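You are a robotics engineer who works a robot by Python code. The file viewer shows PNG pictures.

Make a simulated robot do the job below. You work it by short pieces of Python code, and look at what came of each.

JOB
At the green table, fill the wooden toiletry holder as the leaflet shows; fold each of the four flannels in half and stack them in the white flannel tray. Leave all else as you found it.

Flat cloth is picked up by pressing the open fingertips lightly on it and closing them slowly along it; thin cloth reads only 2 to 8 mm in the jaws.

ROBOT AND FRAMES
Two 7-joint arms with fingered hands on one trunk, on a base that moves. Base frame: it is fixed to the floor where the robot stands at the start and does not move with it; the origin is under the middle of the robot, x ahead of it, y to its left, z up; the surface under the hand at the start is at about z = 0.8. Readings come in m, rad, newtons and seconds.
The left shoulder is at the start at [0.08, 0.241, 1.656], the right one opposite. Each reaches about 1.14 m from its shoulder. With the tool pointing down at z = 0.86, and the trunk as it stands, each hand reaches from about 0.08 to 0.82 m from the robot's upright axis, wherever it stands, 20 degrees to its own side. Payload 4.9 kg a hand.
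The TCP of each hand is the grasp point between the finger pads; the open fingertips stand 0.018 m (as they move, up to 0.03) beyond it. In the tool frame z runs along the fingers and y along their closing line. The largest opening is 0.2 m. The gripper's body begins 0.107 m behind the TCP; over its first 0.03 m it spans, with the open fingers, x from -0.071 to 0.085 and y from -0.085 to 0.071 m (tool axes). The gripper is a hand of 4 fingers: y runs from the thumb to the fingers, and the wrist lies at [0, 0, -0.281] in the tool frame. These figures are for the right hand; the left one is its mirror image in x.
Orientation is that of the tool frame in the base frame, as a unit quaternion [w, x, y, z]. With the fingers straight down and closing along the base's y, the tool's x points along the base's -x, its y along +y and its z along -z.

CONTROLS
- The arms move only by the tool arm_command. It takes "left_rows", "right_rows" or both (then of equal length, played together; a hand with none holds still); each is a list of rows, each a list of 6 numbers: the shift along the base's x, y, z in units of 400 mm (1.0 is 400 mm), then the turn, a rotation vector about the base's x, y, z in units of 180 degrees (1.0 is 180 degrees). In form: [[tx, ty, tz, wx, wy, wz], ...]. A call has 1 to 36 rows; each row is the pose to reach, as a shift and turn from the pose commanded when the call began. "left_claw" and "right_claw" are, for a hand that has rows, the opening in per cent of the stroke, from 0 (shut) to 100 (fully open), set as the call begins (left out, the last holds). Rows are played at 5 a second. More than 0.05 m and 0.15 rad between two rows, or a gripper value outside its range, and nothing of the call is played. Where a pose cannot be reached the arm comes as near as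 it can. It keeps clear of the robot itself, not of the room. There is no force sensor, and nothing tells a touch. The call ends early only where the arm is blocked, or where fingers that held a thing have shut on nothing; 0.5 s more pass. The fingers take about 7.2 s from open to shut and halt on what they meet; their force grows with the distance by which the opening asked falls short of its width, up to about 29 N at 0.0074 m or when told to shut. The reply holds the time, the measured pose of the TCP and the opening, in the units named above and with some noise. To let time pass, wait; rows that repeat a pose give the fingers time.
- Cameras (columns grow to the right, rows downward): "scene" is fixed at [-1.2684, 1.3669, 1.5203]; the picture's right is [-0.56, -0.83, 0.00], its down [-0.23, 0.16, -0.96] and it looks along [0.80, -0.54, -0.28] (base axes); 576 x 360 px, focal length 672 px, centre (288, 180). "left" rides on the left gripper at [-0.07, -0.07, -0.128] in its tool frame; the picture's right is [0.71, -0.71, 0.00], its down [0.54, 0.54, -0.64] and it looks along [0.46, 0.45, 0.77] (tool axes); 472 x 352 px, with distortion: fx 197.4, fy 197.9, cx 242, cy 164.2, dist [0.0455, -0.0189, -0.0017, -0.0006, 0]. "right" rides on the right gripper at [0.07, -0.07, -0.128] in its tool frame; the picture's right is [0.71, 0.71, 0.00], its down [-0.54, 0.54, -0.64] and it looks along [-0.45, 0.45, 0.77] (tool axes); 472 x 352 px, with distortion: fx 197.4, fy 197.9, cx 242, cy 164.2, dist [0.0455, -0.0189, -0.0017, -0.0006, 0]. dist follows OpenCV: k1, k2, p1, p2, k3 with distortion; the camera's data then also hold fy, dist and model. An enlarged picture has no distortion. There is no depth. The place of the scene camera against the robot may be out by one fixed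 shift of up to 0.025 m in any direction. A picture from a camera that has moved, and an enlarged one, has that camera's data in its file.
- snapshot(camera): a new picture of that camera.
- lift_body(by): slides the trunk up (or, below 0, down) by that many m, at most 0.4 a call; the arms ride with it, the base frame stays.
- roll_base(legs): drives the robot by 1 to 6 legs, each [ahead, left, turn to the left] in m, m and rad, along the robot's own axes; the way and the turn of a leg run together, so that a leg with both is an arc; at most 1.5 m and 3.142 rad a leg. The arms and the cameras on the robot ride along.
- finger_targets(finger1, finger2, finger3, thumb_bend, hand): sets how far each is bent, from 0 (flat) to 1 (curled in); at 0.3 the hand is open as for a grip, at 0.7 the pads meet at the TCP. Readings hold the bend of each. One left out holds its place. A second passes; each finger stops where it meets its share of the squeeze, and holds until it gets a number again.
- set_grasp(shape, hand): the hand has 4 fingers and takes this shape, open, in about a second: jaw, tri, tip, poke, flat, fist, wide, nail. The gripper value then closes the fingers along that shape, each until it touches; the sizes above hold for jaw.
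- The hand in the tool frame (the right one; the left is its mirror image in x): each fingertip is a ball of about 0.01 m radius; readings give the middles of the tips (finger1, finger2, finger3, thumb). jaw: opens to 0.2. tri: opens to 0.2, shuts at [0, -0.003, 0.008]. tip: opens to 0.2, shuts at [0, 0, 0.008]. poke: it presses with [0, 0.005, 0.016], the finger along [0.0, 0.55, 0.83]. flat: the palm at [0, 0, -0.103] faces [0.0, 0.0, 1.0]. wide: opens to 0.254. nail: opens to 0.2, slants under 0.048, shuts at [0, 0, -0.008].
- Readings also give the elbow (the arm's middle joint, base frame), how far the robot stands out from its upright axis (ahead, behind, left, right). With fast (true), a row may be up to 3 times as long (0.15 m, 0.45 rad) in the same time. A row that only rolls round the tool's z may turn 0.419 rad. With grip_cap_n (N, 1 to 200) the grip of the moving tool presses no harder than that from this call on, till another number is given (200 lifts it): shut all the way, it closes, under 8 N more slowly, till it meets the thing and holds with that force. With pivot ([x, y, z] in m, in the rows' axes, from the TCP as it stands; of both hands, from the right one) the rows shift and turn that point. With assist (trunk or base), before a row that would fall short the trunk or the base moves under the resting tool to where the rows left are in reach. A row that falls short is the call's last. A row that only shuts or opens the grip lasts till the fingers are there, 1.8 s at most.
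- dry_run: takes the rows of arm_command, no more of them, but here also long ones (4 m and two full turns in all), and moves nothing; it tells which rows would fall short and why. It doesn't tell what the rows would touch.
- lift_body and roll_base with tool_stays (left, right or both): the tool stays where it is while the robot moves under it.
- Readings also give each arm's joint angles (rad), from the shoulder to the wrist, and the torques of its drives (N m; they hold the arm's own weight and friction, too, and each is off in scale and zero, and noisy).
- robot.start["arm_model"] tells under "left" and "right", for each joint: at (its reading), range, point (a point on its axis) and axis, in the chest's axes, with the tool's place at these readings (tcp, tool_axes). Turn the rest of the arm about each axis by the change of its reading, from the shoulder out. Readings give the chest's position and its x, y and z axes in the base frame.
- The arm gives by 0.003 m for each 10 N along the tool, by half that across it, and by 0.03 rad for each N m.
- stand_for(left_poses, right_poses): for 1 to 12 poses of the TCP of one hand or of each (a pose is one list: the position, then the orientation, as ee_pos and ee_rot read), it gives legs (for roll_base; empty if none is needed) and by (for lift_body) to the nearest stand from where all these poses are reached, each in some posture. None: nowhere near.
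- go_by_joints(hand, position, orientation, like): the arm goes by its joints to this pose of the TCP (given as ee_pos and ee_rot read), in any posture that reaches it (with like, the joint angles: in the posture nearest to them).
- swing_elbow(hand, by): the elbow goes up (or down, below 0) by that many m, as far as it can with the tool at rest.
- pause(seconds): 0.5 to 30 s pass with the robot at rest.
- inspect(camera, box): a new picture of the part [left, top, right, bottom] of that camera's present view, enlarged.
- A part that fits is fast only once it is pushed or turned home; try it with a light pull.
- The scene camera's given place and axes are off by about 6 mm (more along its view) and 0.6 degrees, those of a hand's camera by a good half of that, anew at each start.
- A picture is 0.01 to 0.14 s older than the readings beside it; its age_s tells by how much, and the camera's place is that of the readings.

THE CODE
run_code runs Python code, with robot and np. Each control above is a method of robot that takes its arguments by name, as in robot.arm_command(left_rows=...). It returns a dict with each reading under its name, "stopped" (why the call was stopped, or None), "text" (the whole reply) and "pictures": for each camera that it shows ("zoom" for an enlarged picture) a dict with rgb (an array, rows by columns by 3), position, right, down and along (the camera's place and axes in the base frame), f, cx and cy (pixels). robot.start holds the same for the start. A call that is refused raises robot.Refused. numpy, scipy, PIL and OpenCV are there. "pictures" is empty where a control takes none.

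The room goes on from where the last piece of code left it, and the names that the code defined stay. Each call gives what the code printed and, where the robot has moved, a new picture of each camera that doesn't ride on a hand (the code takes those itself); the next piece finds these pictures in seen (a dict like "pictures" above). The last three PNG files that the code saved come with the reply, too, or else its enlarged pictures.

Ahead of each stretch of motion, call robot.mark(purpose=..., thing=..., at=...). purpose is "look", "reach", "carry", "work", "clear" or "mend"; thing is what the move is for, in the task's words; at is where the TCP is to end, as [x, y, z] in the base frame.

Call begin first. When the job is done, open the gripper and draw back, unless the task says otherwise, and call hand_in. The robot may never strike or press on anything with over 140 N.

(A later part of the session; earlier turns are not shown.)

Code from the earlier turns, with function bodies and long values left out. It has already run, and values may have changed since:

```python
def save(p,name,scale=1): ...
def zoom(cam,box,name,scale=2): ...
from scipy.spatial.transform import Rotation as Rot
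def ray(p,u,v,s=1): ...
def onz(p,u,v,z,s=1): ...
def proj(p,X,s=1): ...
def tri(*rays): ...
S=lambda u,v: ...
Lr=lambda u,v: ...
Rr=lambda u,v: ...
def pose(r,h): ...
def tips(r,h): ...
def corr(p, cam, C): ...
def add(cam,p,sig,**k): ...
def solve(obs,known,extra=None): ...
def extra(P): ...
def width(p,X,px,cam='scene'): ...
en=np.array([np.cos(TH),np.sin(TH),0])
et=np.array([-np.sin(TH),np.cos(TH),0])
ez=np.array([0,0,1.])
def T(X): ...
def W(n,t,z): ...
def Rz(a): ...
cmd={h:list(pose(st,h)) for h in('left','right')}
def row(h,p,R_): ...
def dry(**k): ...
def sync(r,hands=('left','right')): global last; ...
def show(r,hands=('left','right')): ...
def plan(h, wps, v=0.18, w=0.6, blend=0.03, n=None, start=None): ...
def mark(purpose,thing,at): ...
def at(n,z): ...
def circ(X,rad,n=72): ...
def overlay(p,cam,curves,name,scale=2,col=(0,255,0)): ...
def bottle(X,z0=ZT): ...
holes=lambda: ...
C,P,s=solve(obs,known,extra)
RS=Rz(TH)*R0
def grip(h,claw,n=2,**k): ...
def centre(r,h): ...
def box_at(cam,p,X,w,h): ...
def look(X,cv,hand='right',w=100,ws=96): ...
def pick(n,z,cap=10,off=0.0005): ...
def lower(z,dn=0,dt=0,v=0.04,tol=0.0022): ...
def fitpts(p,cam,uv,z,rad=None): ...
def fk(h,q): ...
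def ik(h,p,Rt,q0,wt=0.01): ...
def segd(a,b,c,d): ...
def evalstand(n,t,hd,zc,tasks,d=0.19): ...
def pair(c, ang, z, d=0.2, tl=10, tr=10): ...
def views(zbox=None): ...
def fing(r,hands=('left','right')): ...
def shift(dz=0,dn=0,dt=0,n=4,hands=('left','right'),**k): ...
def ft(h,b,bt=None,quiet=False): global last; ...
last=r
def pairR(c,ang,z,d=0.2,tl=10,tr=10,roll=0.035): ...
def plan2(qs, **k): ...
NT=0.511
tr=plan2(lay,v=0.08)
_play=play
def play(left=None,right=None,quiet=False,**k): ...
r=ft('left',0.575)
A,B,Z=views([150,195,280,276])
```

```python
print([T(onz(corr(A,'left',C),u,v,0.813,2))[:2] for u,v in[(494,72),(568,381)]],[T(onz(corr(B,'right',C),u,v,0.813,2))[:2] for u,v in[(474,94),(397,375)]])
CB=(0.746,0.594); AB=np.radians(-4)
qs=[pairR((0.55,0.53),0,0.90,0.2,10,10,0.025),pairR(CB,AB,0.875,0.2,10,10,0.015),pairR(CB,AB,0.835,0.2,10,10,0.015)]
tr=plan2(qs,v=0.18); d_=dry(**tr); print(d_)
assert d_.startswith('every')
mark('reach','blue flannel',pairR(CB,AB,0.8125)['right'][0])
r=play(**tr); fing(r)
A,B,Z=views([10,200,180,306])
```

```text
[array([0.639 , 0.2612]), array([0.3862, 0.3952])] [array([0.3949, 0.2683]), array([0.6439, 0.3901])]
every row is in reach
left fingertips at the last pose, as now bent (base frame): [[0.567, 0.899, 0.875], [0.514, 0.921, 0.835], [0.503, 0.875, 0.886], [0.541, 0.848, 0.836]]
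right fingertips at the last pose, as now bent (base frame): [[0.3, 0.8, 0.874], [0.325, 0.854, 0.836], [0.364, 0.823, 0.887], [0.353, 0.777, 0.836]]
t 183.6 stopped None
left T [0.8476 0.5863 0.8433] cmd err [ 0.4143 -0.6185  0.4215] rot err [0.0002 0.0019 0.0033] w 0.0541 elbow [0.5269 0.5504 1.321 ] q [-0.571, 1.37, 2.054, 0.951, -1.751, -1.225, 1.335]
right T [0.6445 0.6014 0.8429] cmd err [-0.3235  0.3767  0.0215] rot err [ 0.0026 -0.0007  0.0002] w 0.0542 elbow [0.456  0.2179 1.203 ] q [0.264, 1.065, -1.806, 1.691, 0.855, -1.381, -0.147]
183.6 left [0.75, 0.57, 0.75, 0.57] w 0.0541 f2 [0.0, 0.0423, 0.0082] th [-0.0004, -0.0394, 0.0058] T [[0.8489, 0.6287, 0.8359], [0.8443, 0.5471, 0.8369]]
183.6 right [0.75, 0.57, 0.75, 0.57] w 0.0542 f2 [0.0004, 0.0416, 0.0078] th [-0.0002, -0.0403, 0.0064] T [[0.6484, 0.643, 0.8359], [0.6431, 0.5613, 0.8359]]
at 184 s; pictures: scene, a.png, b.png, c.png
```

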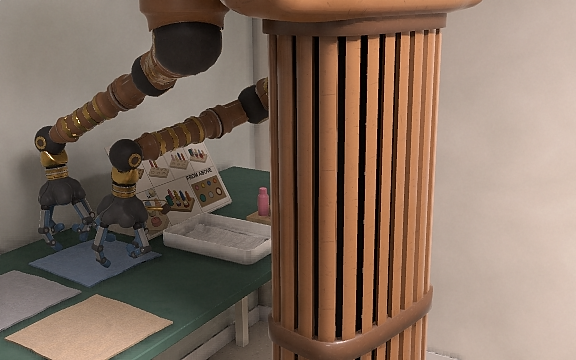

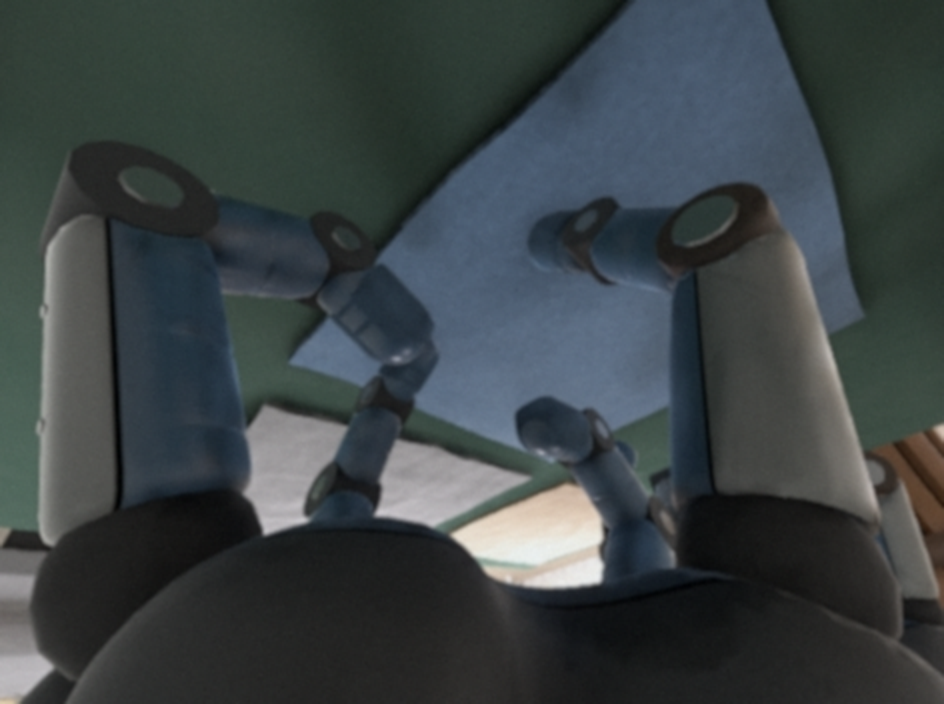

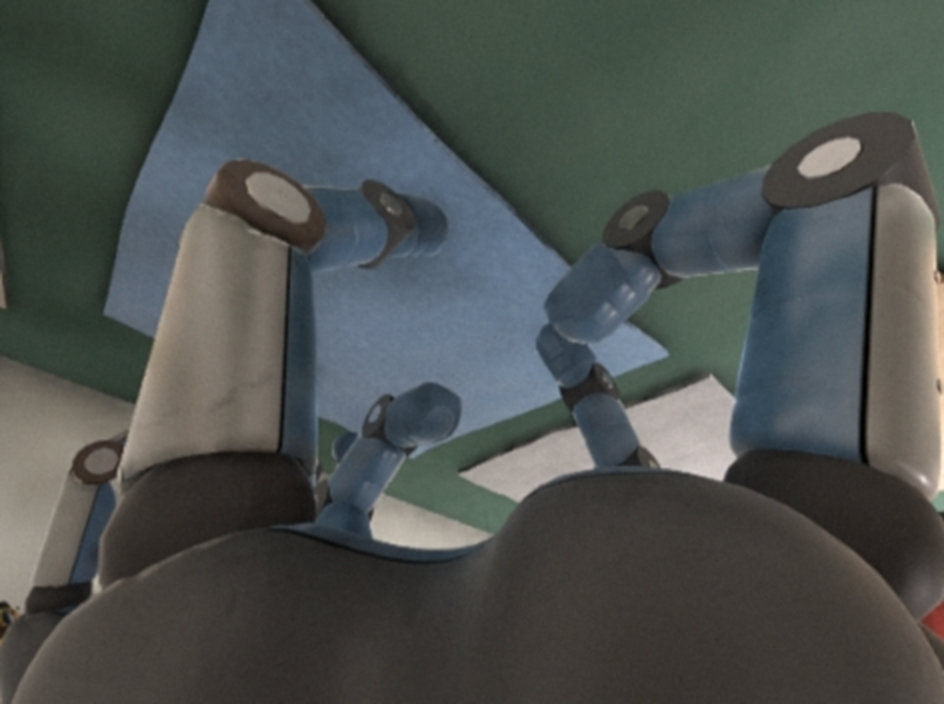

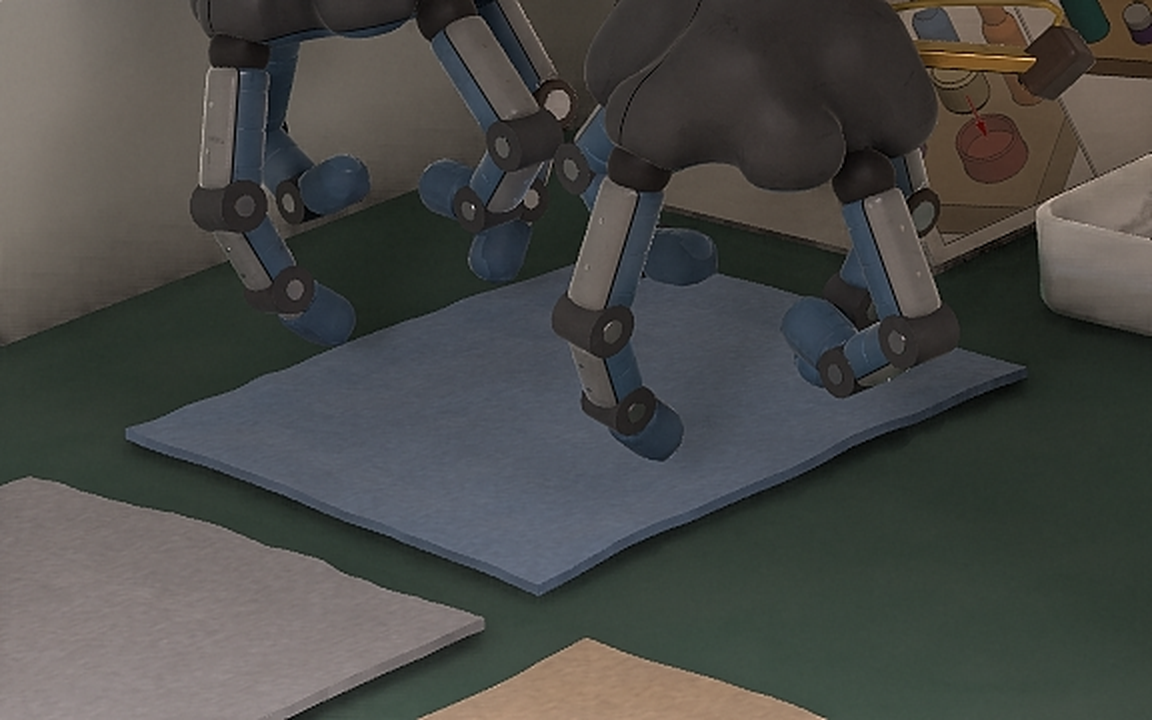

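```python
def press(ang,zf=0.8123):
    u=np.cos(ang)*en+np.sin(ang)*et; q={}
    for h in cmd:
        t=tips(last,h); dz=t[3,2]-t[1,2]+0.0002; a=dz/np.linalg.norm(t[3]-t[1])
        q[h]=(cmd[h][0]+[0,0,zf-(t[3,2]+t[1,2])/2],Rot.from_rotvec(u*a)*cmd[h][1])
    r=play(**plan2([q],n=5)); fing(r); return r
print('blue corners',[T(onz(corr(A,'left',C),u,v,0.8055,2))[:2] for u,v in[(289,363),(863,316)]],[T(onz(corr(B,'right',C),u,v,0.8055,2))[:2] for u,v in[(105,314),(668,355)]])
r=press(AB)
mark('work','blue flannel',cmd['right'][0])
for b_,bt in((0.62,0.61),(0.655,0.645)):
    ft('right',b_,bt); r=ft('left',b_,bt)
zoom('left',[150,80,330,230],'a.png'); zoom('right',[150,80,330,230],'b.png'); Z=zoom('scene',[20,215,170,300],'c.png')
```

```text
blue corners [array([0.8827, 0.7034]), array([0.6204, 0.4735])] [array([0.8669, 0.455 ]), array([0.6328, 0.7203])]
t 184.9 stopped None
left T [0.8478 0.5862 0.8209] cmd err [ 0.6874 -0.7426  2.1187] rot err [-0.004  -0.0035 -0.0035] w 0.0534 elbow [0.5283 0.5607 1.303 ] q [-0.55, 1.325, 2.044, 0.883, -1.742, -1.211, 1.367]
right T [0.6449 0.6018 0.8216] cmd err [0.0654 0.7492 2.326 ] rot err [-0.0006 -0.0019  0.0002] w 0.0544 elbow [0.4527 0.2227 1.197 ] q [0.257, 1.045, -1.829, 1.648, 0.838, -1.34, -0.154]
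184.9 left [0.75, 0.57, 0.75, 0.57] w 0.0534 f2 [0.0012, 0.0417, 0.0076] th [-0.0004, -0.0394, 0.0058] T [[0.8484, 0.6281, 0.8147], [0.8444, 0.5471, 0.8141]]
184.9 right [0.75, 0.57, 0.75, 0.57] w 0.0544 f2 [0.0004, 0.0416, 0.0078] th [-0.0002, -0.0403, 0.0064] T [[0.6488, 0.6434, 0.8146], [0.6434, 0.5616, 0.8146]]
185.7 right [0.75, 0.59, 0.75, 0.61] w 0.0501 f2 [-0.0008, 0.0369, 0.0094] th [-0.0001, -0.0308, 0.0074] T [[0.6495, 0.6409, 0.8148], [0.6441, 0.5734, 0.8148]]
186.7 left [0.75, 0.58, 0.75, 0.61] w 0.0504 f2 [0.001, 0.0373, 0.01] th [0.0, -0.0309, 0.007] T [[0.8487, 0.6267, 0.8142], [0.8451, 0.5585, 0.8147]]
187.6 right [0.75, 0.6, 0.75, 0.65] w 0.0466 f2 [-0.001, 0.032, 0.0104] th [0.0003, -0.023, 0.0069] T [[0.6496, 0.6375, 0.8148], [0.644, 0.5827, 0.8163]]
188.6 left [0.75, 0.59, 0.75, 0.64] w 0.047 f2 [0.001, 0.0347, 0.0122] th [0.0, -0.0226, 0.0073] T [[0.8485, 0.6267, 0.8136], [0.8465, 0.5693, 0.8157]]
at 189 s; pictures: scene, a.png, b.png, c.png
```

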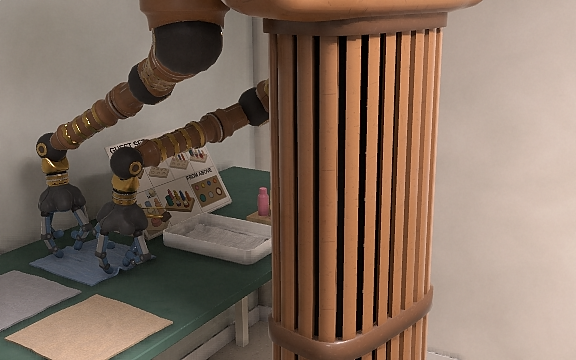

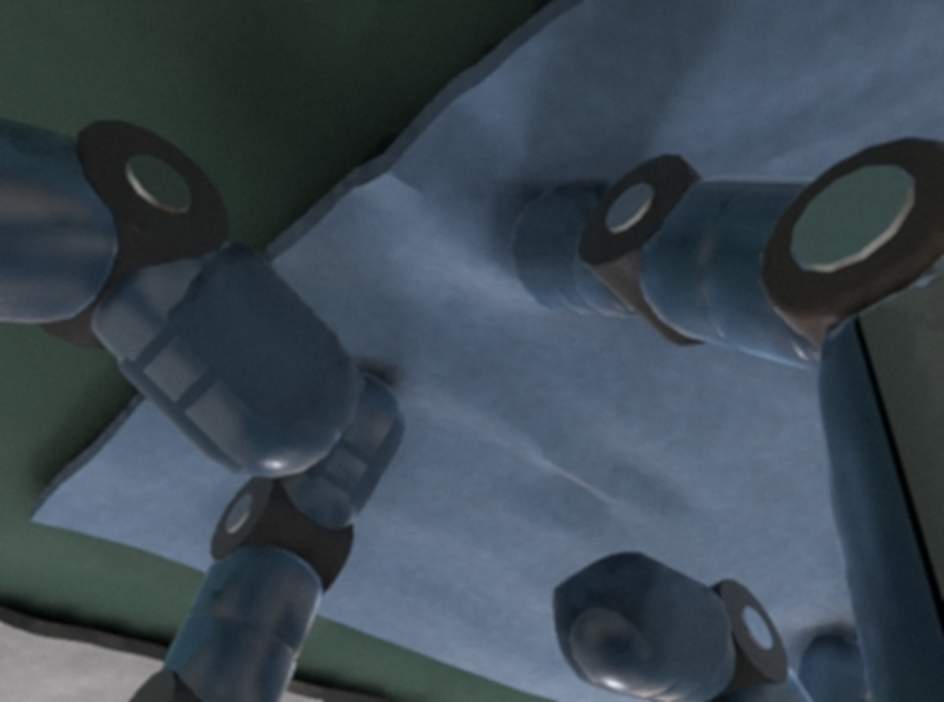

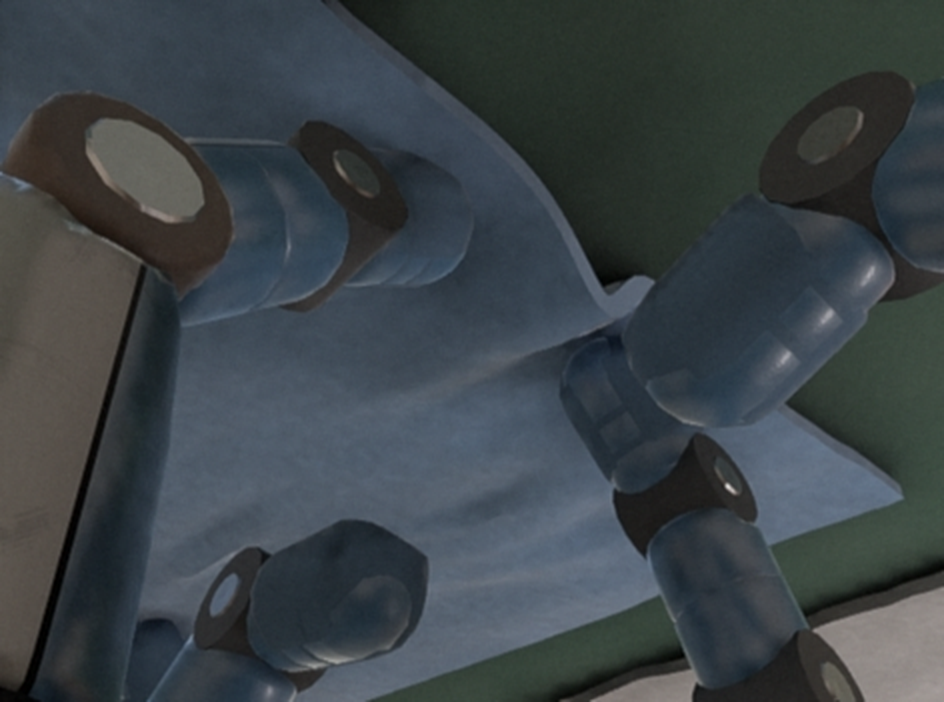

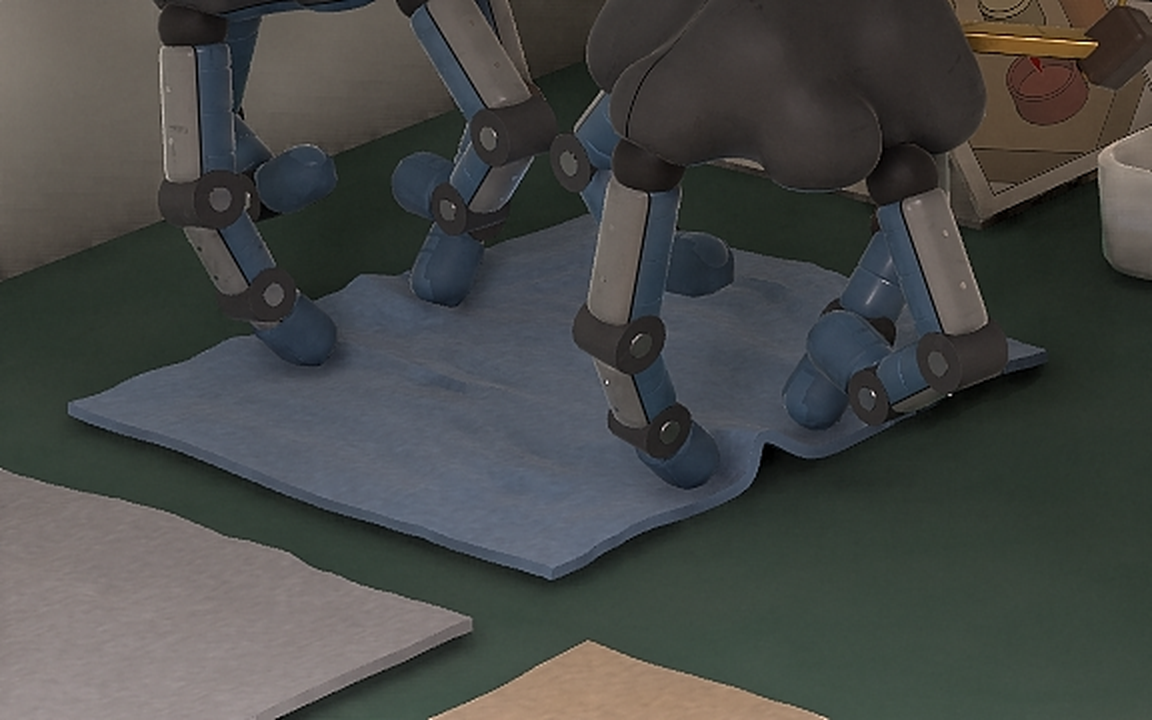

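```python
for b_,bt in((0.69,0.655),(0.71,0.69)):
    ft('right',b_,bt); r=ft('left',b_,bt)
zoom('left',[150,80,330,230],'a.png'); zoom('right',[150,80,330,230],'b.png'); Z=zoom('scene',[20,215,170,300],'c.png')
```

```text
189.9 right [0.75, 0.61, 0.75, 0.66] w 0.045 f2 [-0.0014, 0.0274, 0.0139] th [-0.0004, -0.0199, 0.0057] T [[0.65, 0.6347, 0.8135], [0.6445, 0.5874, 0.8196]]
191.2 left [0.75, 0.6, 0.75, 0.65] w 0.0454 f2 [0.0013, 0.0311, 0.0137] th [0.0002, -0.0215, 0.0065] T [[0.8482, 0.6241, 0.8141], [0.847, 0.5712, 0.8184]]
192.2 right [0.75, 0.61, 0.75, 0.7] w 0.0426 f2 [-0.0014, 0.0274, 0.0139] th [0.0004, -0.0091, 0.0063] T [[0.6498, 0.6354, 0.8137], [0.6444, 0.5989, 0.8194]]
193.1 left [0.75, 0.6, 0.75, 0.7] w 0.0429 f2 [0.0008, 0.0301, 0.0146] th [0.0009, -0.0101, 0.0072] T [[0.8487, 0.6238, 0.8135], [0.8471, 0.5833, 0.8187]]
at 193 s; pictures: scene, a.png, b.png, c.png
```

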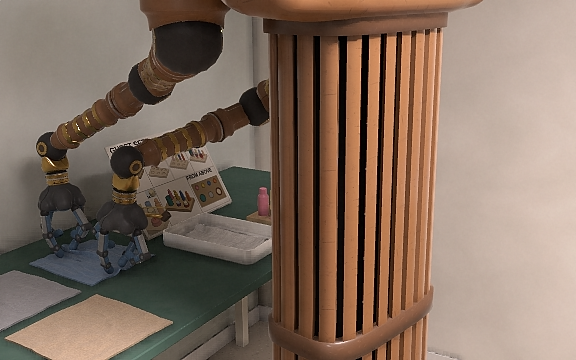

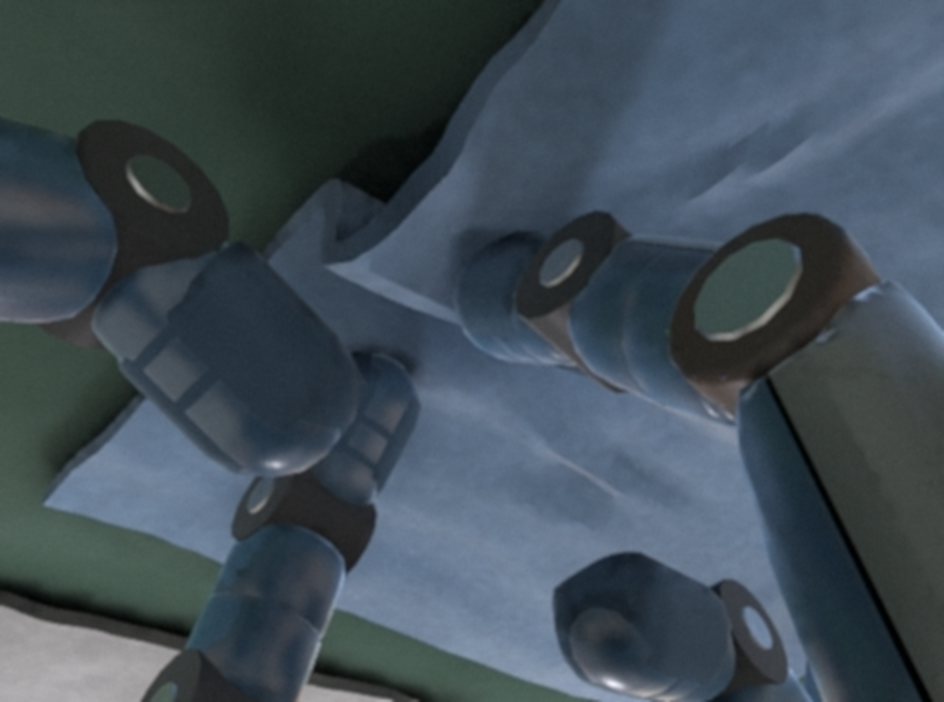

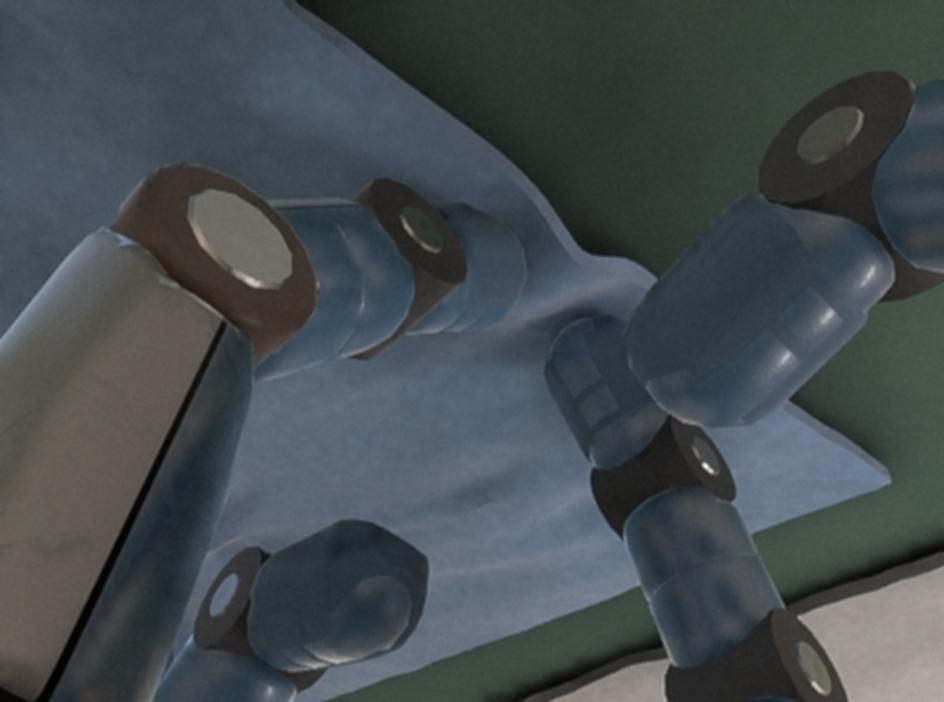

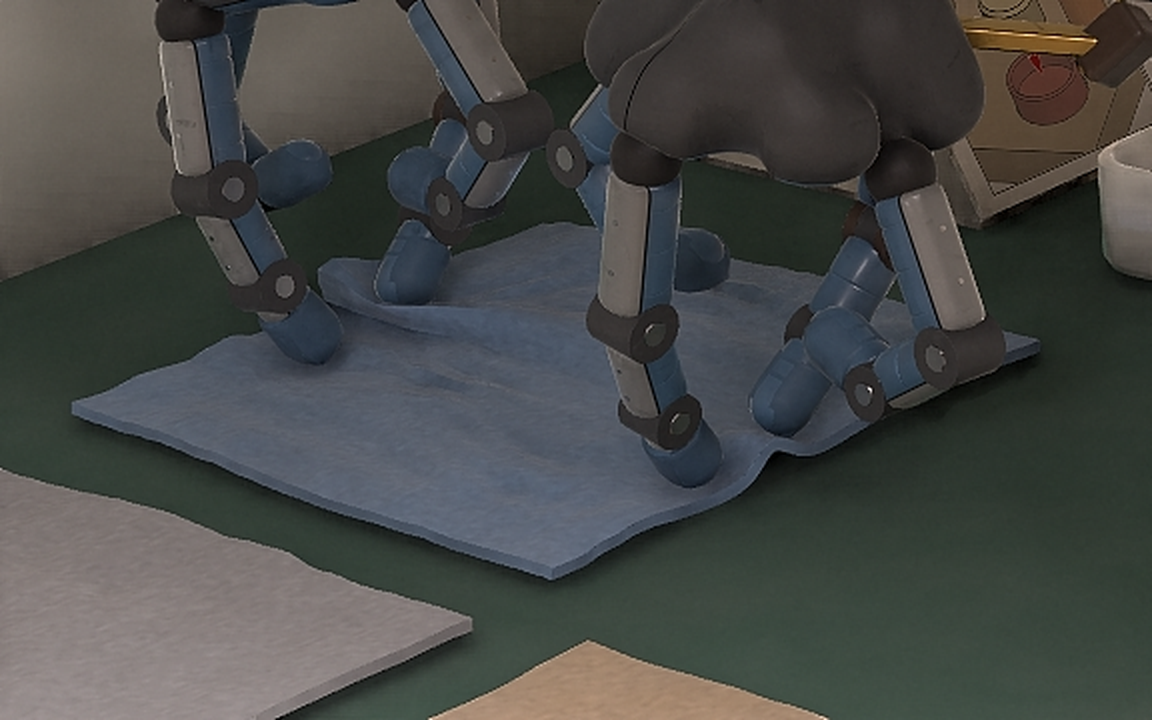

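```python
mark('mend','blue flannel',cmd['right'][0])
ft('left',0.59,0.57); r=ft('right',0.60,0.575)
fing(r)
A,B,Z=views([20,215,170,300])
```

```text
194.4 left [0.75, 0.59, 0.75, 0.57] w 0.0533 f2 [0.0013, 0.0377, 0.0098] th [-0.0001, -0.0392, 0.0065] T [[0.848, 0.6262, 0.8131], [0.8447, 0.5493, 0.8136]]
195.7 right [0.75, 0.64, 0.75, 0.58] w 0.0515 f2 [-0.0001, 0.0268, 0.0064] th [0.0001, -0.0361, 0.0052] T [[0.6482, 0.6284, 0.8144], [0.6434, 0.5657, 0.8146]]
195.7 left [0.75, 0.59, 0.75, 0.57] w 0.0538 f2 [0.0013, 0.0377, 0.0098] th [-0.0001, -0.0392, 0.0065] T [[0.8479, 0.626, 0.813], [0.8446, 0.5491, 0.8135]]
195.7 right [0.75, 0.64, 0.75, 0.58] w 0.0515 f2 [-0.0001, 0.0268, 0.0064] th [0.0001, -0.0361, 0.0052] T [[0.6482, 0.6284, 0.8144], [0.6434, 0.5657, 0.8146]]
at 196 s; pictures: scene, a.png, b.png, c.png
```

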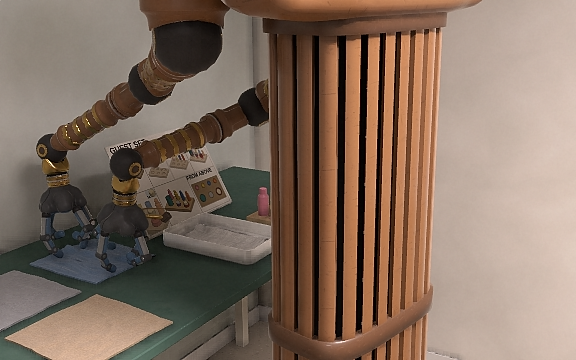

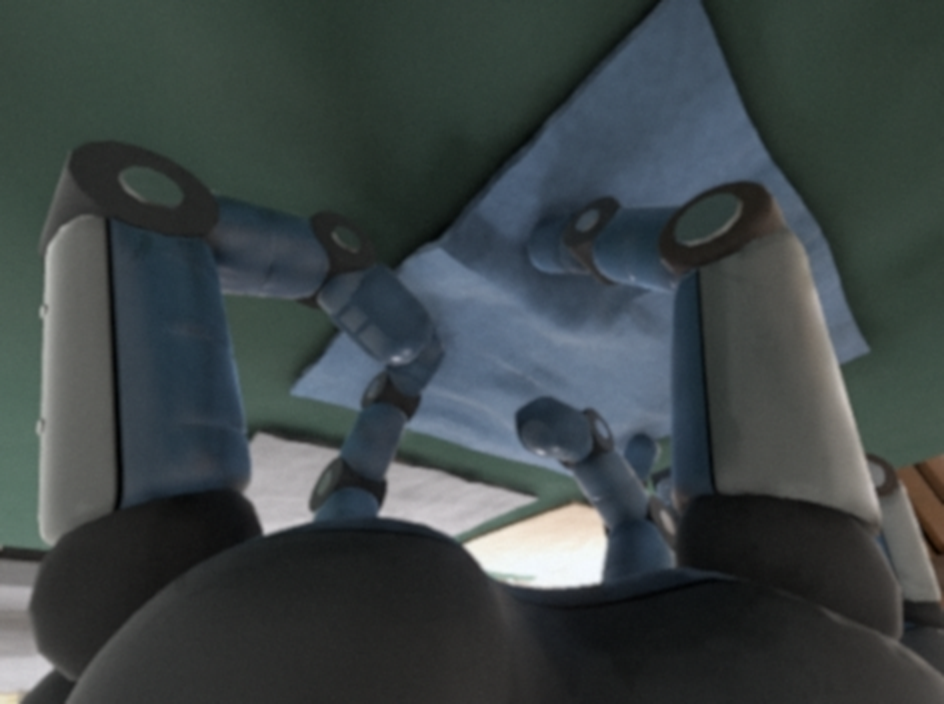

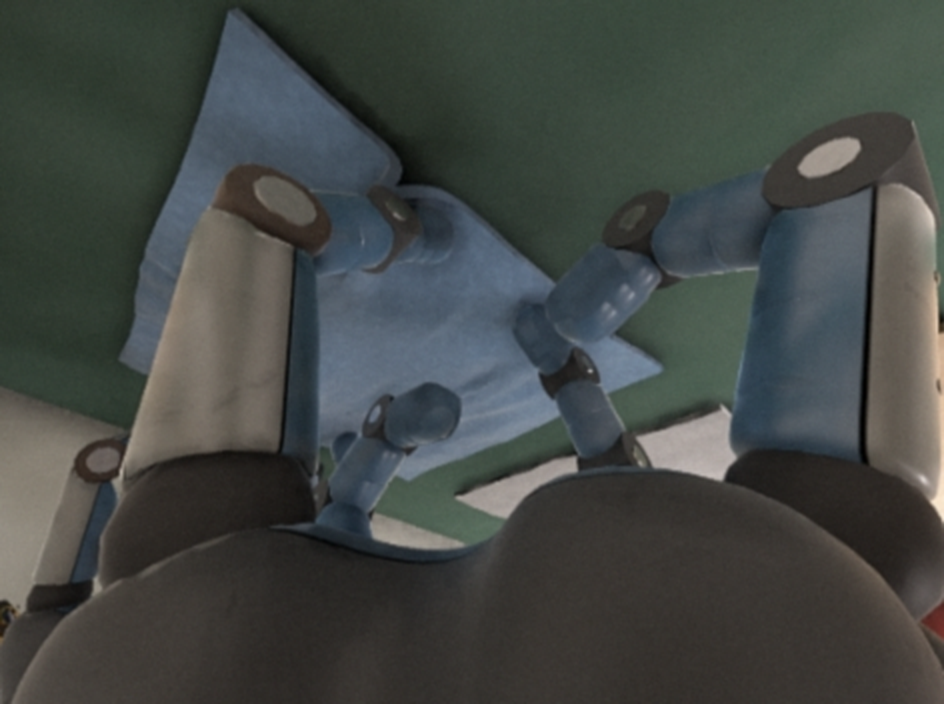

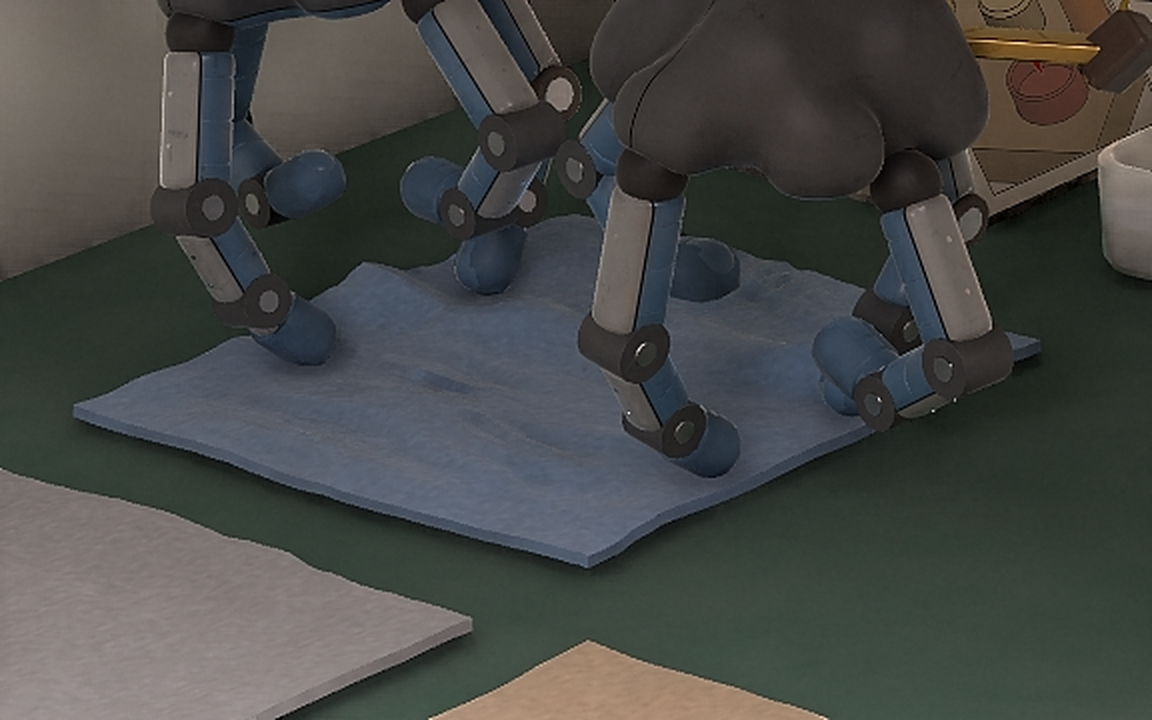

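```python
r=shift(0.022,dt=0.02,n=4)
ft('right',0.69,0.45); r=ft('left',0.69,0.45)
A,B,Z=views([20,215,170,300])
cA,cB=corr(A,'left',C),corr(B,'right',C)
```

```text
t 197.0 stopped None
left T [0.8477 0.6065 0.8407] cmd err [ 0.6017 -0.3835 -0.0813] rot err [-0.004   0.0005  0.0044] w 0.0554 elbow [0.5268 0.5526 1.317 ] q [-0.567, 1.358, 2.033, 0.977, -1.728, -1.225, 1.302]
right T [0.6451 0.6215 0.8419] cmd err [0.2281 0.4462 0.626 ] rot err [-0.003  -0.0003  0.0001] w 0.0536 elbow [0.4611 0.2364 1.203 ] q [0.215, 1.058, -1.791, 1.658, 0.855, -1.382, -0.134]
198.2 right [0.75, 0.68, 0.75, 0.45] w 0.077 f2 [0.0002, 0.0146, 0.0098] th [0.0002, -0.0713, 0.008] T [[0.6475, 0.6362, 0.8323], [0.6412, 0.5505, 0.8328]]
199.5 left [0.75, 0.68, 0.75, 0.45] w 0.0778 f2 [0.0001, 0.0144, 0.0086] th [-0.0004, -0.0717, 0.0078] T [[0.8469, 0.6212, 0.8324], [0.8419, 0.5353, 0.8309]]
at 199 s; pictures: scene, a.png, b.png, c.png
```

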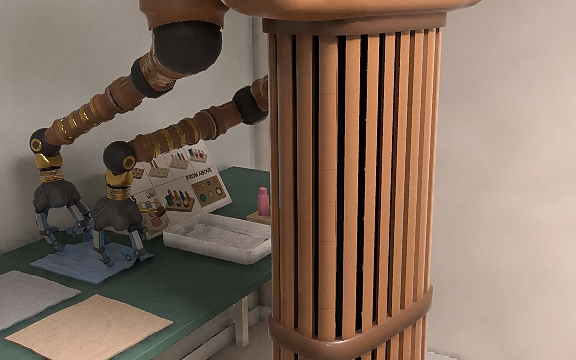

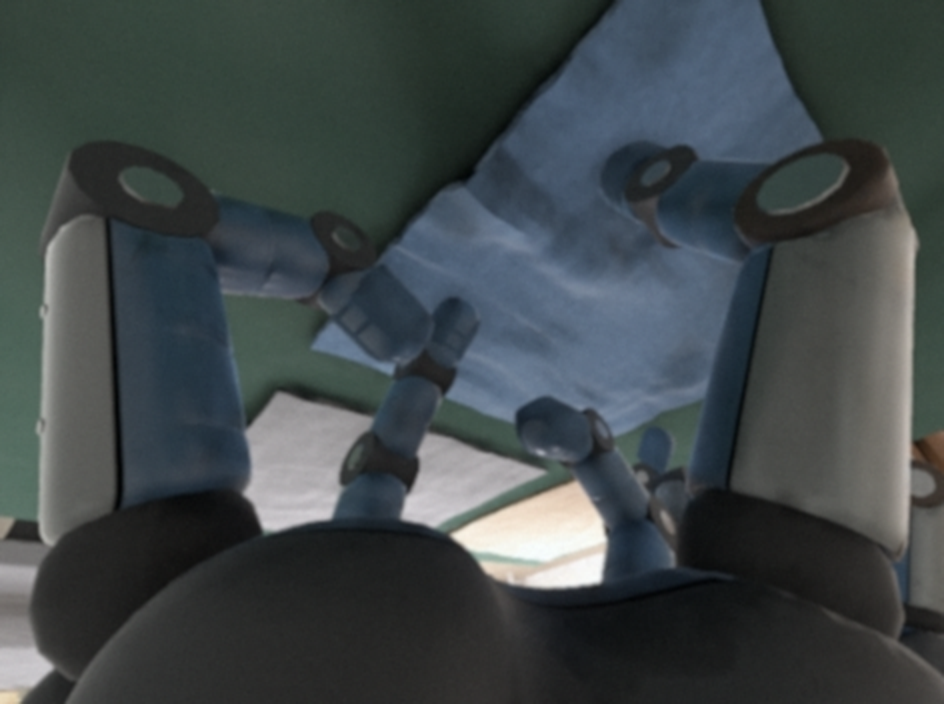

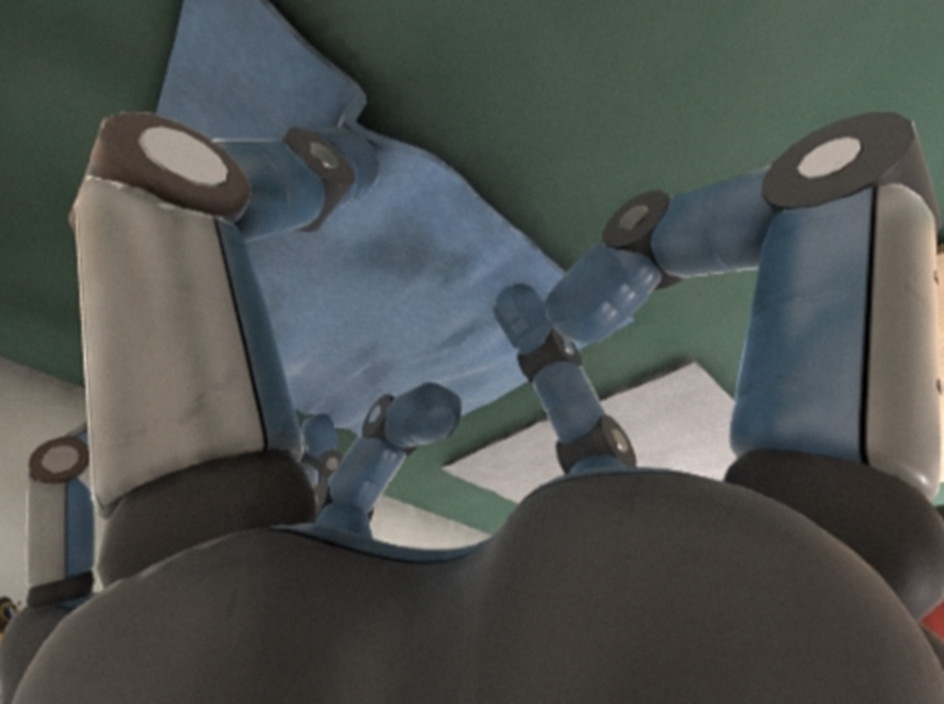

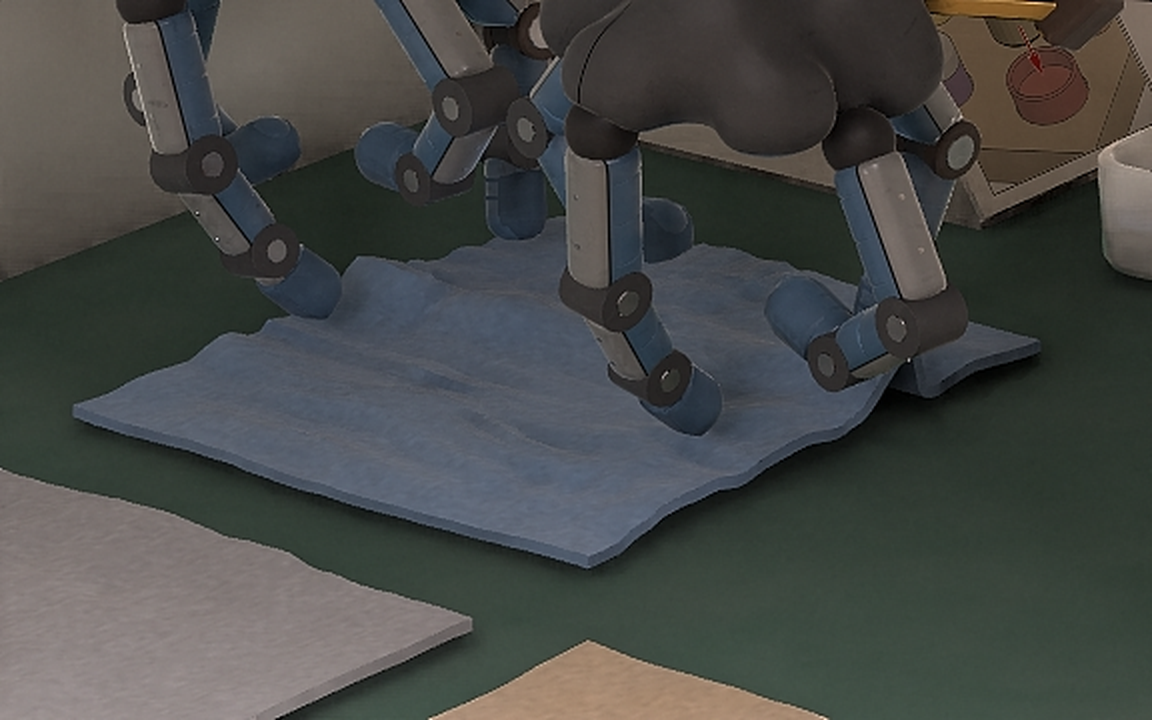

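```python
cZ=corr(Z,'scene',C)
f=lambda c,pts,z=0.8055:[T(onz(c,u,v,z,2))[:2].round(3).tolist() for u,v in pts]
print('scene corners',f(cZ,[(74,405),(590,557),(1040,340)]),'near edge',f(cZ,[(735,478),(835,428),(930,388)]))
print('right cam near edge',f(cB,[(262,0),(360,90),(385,140),(440,165),(540,255),(633,320)]),'ridge',f(cB,[(342,124)],0.82))
print('left cam far edge',f(cA,[(615,0),(520,112),(470,178),(400,238),(311,346)]),'ridge',f(cA,[(463,186)],0.818))
print('near ridge',T(tri(ray(cB,342,124,2),ray(cZ,900,365,2))[0]),'far ridge',T(tri(ray(cA,463,186,2),ray(cZ,360,258,2))[0]))
```

```text
scene corners [[0.88, 0.702], [0.628, 0.701], [0.627, 0.486]] near edge [[0.633, 0.631], [0.634, 0.582], [0.63, 0.539]]
right cam near edge [[0.629, 0.505], [0.631, 0.54], [0.64, 0.555], [0.633, 0.576], [0.635, 0.636], [0.63, 0.702]] ridge [[0.637, 0.541]]
left cam far edge [[0.876, 0.51], [0.876, 0.548], [0.875, 0.577], [0.881, 0.616], [0.88, 0.702]] ridge [[0.88, 0.576]]
near ridge [0.6422 0.5403 0.8121] far ridge [0.8788 0.5756 0.8176]
at 199 s; pictures: none, as the robot has not moved
```

```python
r=ft('right',0.69,0.515)
def press2(f2,ang,zf=0.8133,bias=0.0003,tilt=(10,10),n=6):
    # f2: wanted (n,t) of the middle fingertip of each hand; levels the two tips from the readings
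    q={}; u=np.cos(ang)*en+np.sin(ang)*et; w=np.cross(ez,u)
    for h,sg,th in(('left',1,tilt[0]),('right',-1,tilt[1])):
        tp=np.array(last[h+'_fingertips']); R_=Rot.from_rotvec(w*sg*np.radians(th))*Rz(ang)*RS
        d=R_.apply(tp[3]-tp[1]); R_=Rot.from_rotvec(u*(d[2]-bias)/np.linalg.norm(d))*R_
        e=pose(last,h)[0][2]-cmd[h][0][2]
        q[h]=(W(*f2[h],zf-bias/2-np.clip(e,0,0.0008))-R_.apply(tp[1]),R_)
    mid={h:(q[h][0]+[0,0,0.012],q[h][1]) for h in q}
    r=play(**plan2([mid,q],n=n,blend=0.006)); fing(r); return r
r=press2(dict(left=(0.855,0.630),right=(0.657,0.620)),0)
mark('work','blue flannel',cmd['right'][0])
def th(h,b):
    global last
    r=robot.finger_targets(thumb_bend=float(b),hand=h); last=r; fing(r,(h,)); return r
th('left',0.53); th('right',0.575); th('left',0.60); th('right',0.63)
zoom('left',[150,60,350,230],'a.png'); zoom('right',[130,60,330,230],'b.png'); Z=zoom('scene',[20,215,170,300],'c.png')
```

```text
200.4 right [0.75, 0.69, 0.75, 0.51] w 0.0672 f2 [-0.0004, 0.0126, 0.0081] th [-0.0001, -0.058, 0.0091] T [[0.6477, 0.6341, 0.834], [0.6426, 0.5637, 0.8319]]
t 201.9 stopped None
left T [0.857  0.6198 0.822 ] cmd err [0.5259 0.8755 1.2194] rot err [ 0.0006 -0.0011 -0.0032] w 0.0778 elbow [0.542  0.5764 1.308 ] q [-0.501, 1.339, 2.065, 0.918, -1.721, -1.204, 1.342]
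right T [0.6555 0.6079 0.8226] cmd err [0.283  0.3459 1.7314] rot err [-0.0068  0.0008  0.0004] w 0.0674 elbow [0.4619 0.2383 1.203 ] q [0.209, 1.061, -1.813, 1.6, 0.862, -1.354, -0.232]
201.9 left [0.75, 0.69, 0.75, 0.45] w 0.0778 f2 [0.0001, 0.0111, 0.0077] th [-0.0004, -0.0717, 0.0078] T [[0.8556, 0.6309, 0.8144], [0.8558, 0.5481, 0.8147]]
201.9 right [0.75, 0.69, 0.75, 0.51] w 0.0674 f2 [-0.0004, 0.0126, 0.0081] th [-0.0001, -0.058, 0.0091] T [[0.6572, 0.6203, 0.8144], [0.6572, 0.5497, 0.8151]]
202.8 left [0.75, 0.69, 0.75, 0.53] w 0.0638 f2 [0.0001, 0.0111, 0.0077] th [0.0002, -0.0535, 0.0075] T [[0.8558, 0.6308, 0.8143], [0.8555, 0.5662, 0.8149]]
203.9 right [0.75, 0.69, 0.75, 0.57] w 0.056 f2 [0.0008, 0.0116, 0.0076] th [0.0003, -0.0422, 0.0069] T [[0.6557, 0.6196, 0.8141], [0.656, 0.5658, 0.816]]
204.9 left [0.75, 0.69, 0.75, 0.6] w 0.0546 f2 [0.0001, 0.0111, 0.0077] th [-0.0003, -0.0372, 0.0088] T [[0.8558, 0.6297, 0.8145], [0.8558, 0.5814, 0.8138]]
205.8 right [0.75, 0.69, 0.75, 0.63] w 0.0474 f2 [0.0008, 0.0116, 0.0076] th [0.0003, -0.0256, 0.0065] T [[0.6556, 0.6195, 0.8142], [0.6559, 0.5823, 0.816]]
at 206 s; pictures: scene, a.png, b.png, c.png
```

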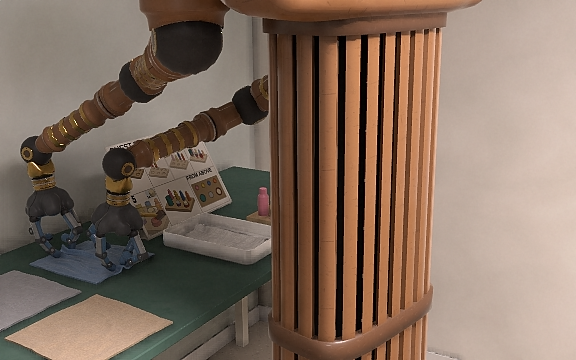

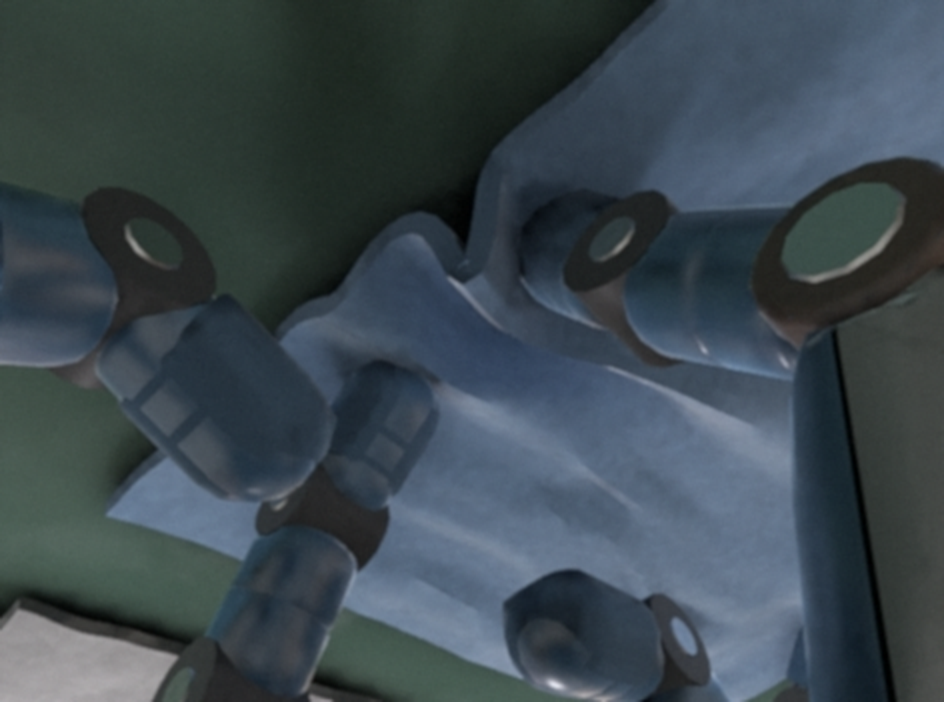

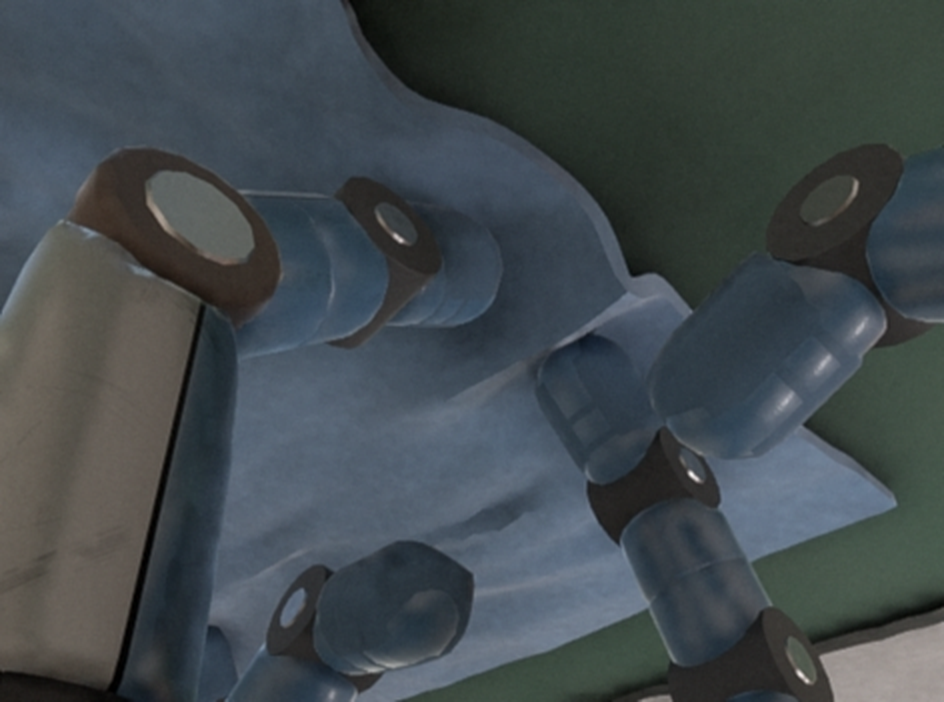

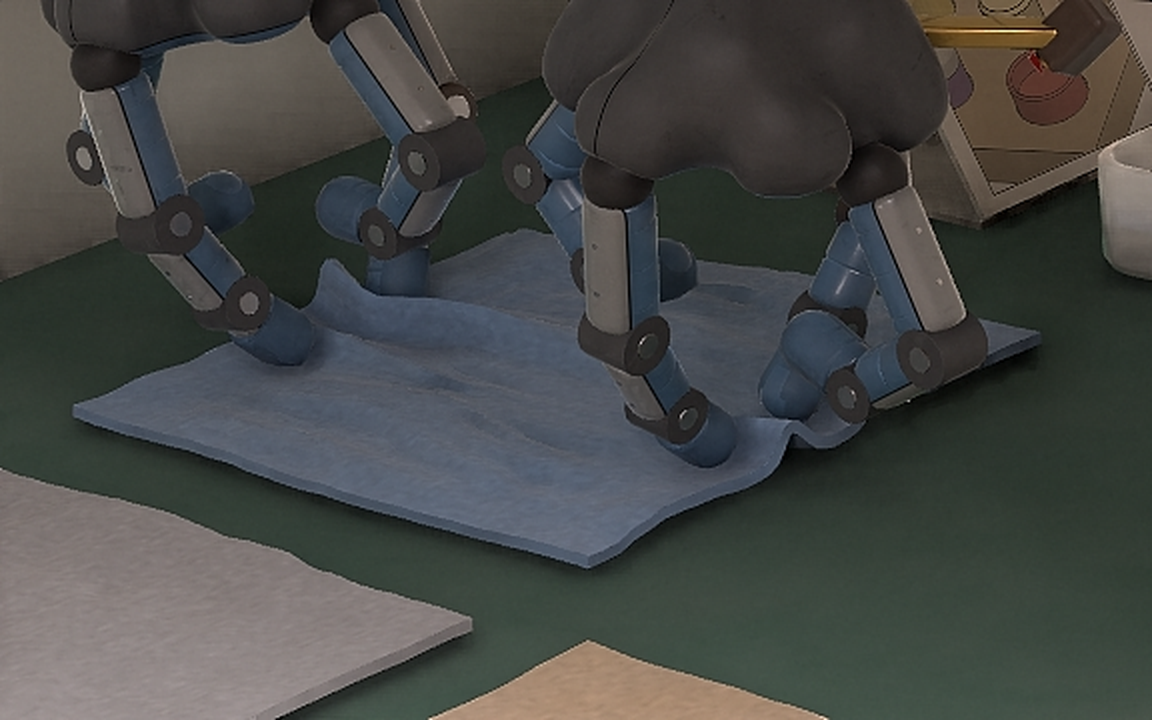

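```python
r=play(right=[(cmd['right'][0]-[0,0,0.0009],Rot.from_rotvec(en*0.02)*cmd['right'][1])],quiet=True); fing(r,('right',))
th('left',0.66); th('right',0.68); r=ft('left',0.73,0.73); r=ft('right',0.73,0.73)
zoom('left',[150,60,350,230],'a.png'); zoom('right',[130,60,330,230],'b.png'); Z=zoom('scene',[20,215,170,300],'c.png')
```

```text
206.3 right [0.75, 0.69, 0.75, 0.63] w 0.0474 f2 [0.0008, 0.0116, 0.0076] th [-0.0006, -0.0255, 0.0069] T [[0.6556, 0.6195, 0.814], [0.6567, 0.5824, 0.8149]]
207.3 left [0.75, 0.7, 0.75, 0.68] w 0.0461 f2 [-0.0001, 0.0118, 0.0081] th [0.0003, -0.0197, 0.0075] T [[0.8557, 0.6302, 0.8139], [0.8552, 0.5988, 0.8149]]
208.3 right [0.75, 0.69, 0.75, 0.69] w 0.0442 f2 [0.0008, 0.0116, 0.0076] th [-0.0001, -0.0147, 0.0076] T [[0.6558, 0.6193, 0.8137], [0.6567, 0.593, 0.8138]]
209.2 left [0.75, 0.69, 0.75, 0.7] w 0.045 f2 [0.0005, 0.0133, 0.008] th [-0.0003, -0.0119, 0.0096] T [[0.8552, 0.6298, 0.815], [0.8556, 0.6046, 0.8135]]
210.3 right [0.75, 0.69, 0.75, 0.7] w 0.0432 f2 [0.0008, 0.0116, 0.0076] th [-0.0003, -0.0092, 0.0088] T [[0.6557, 0.6189, 0.8141], [0.6569, 0.5981, 0.8131]]
at 210 s; pictures: scene, a.png, b.png, c.png
```

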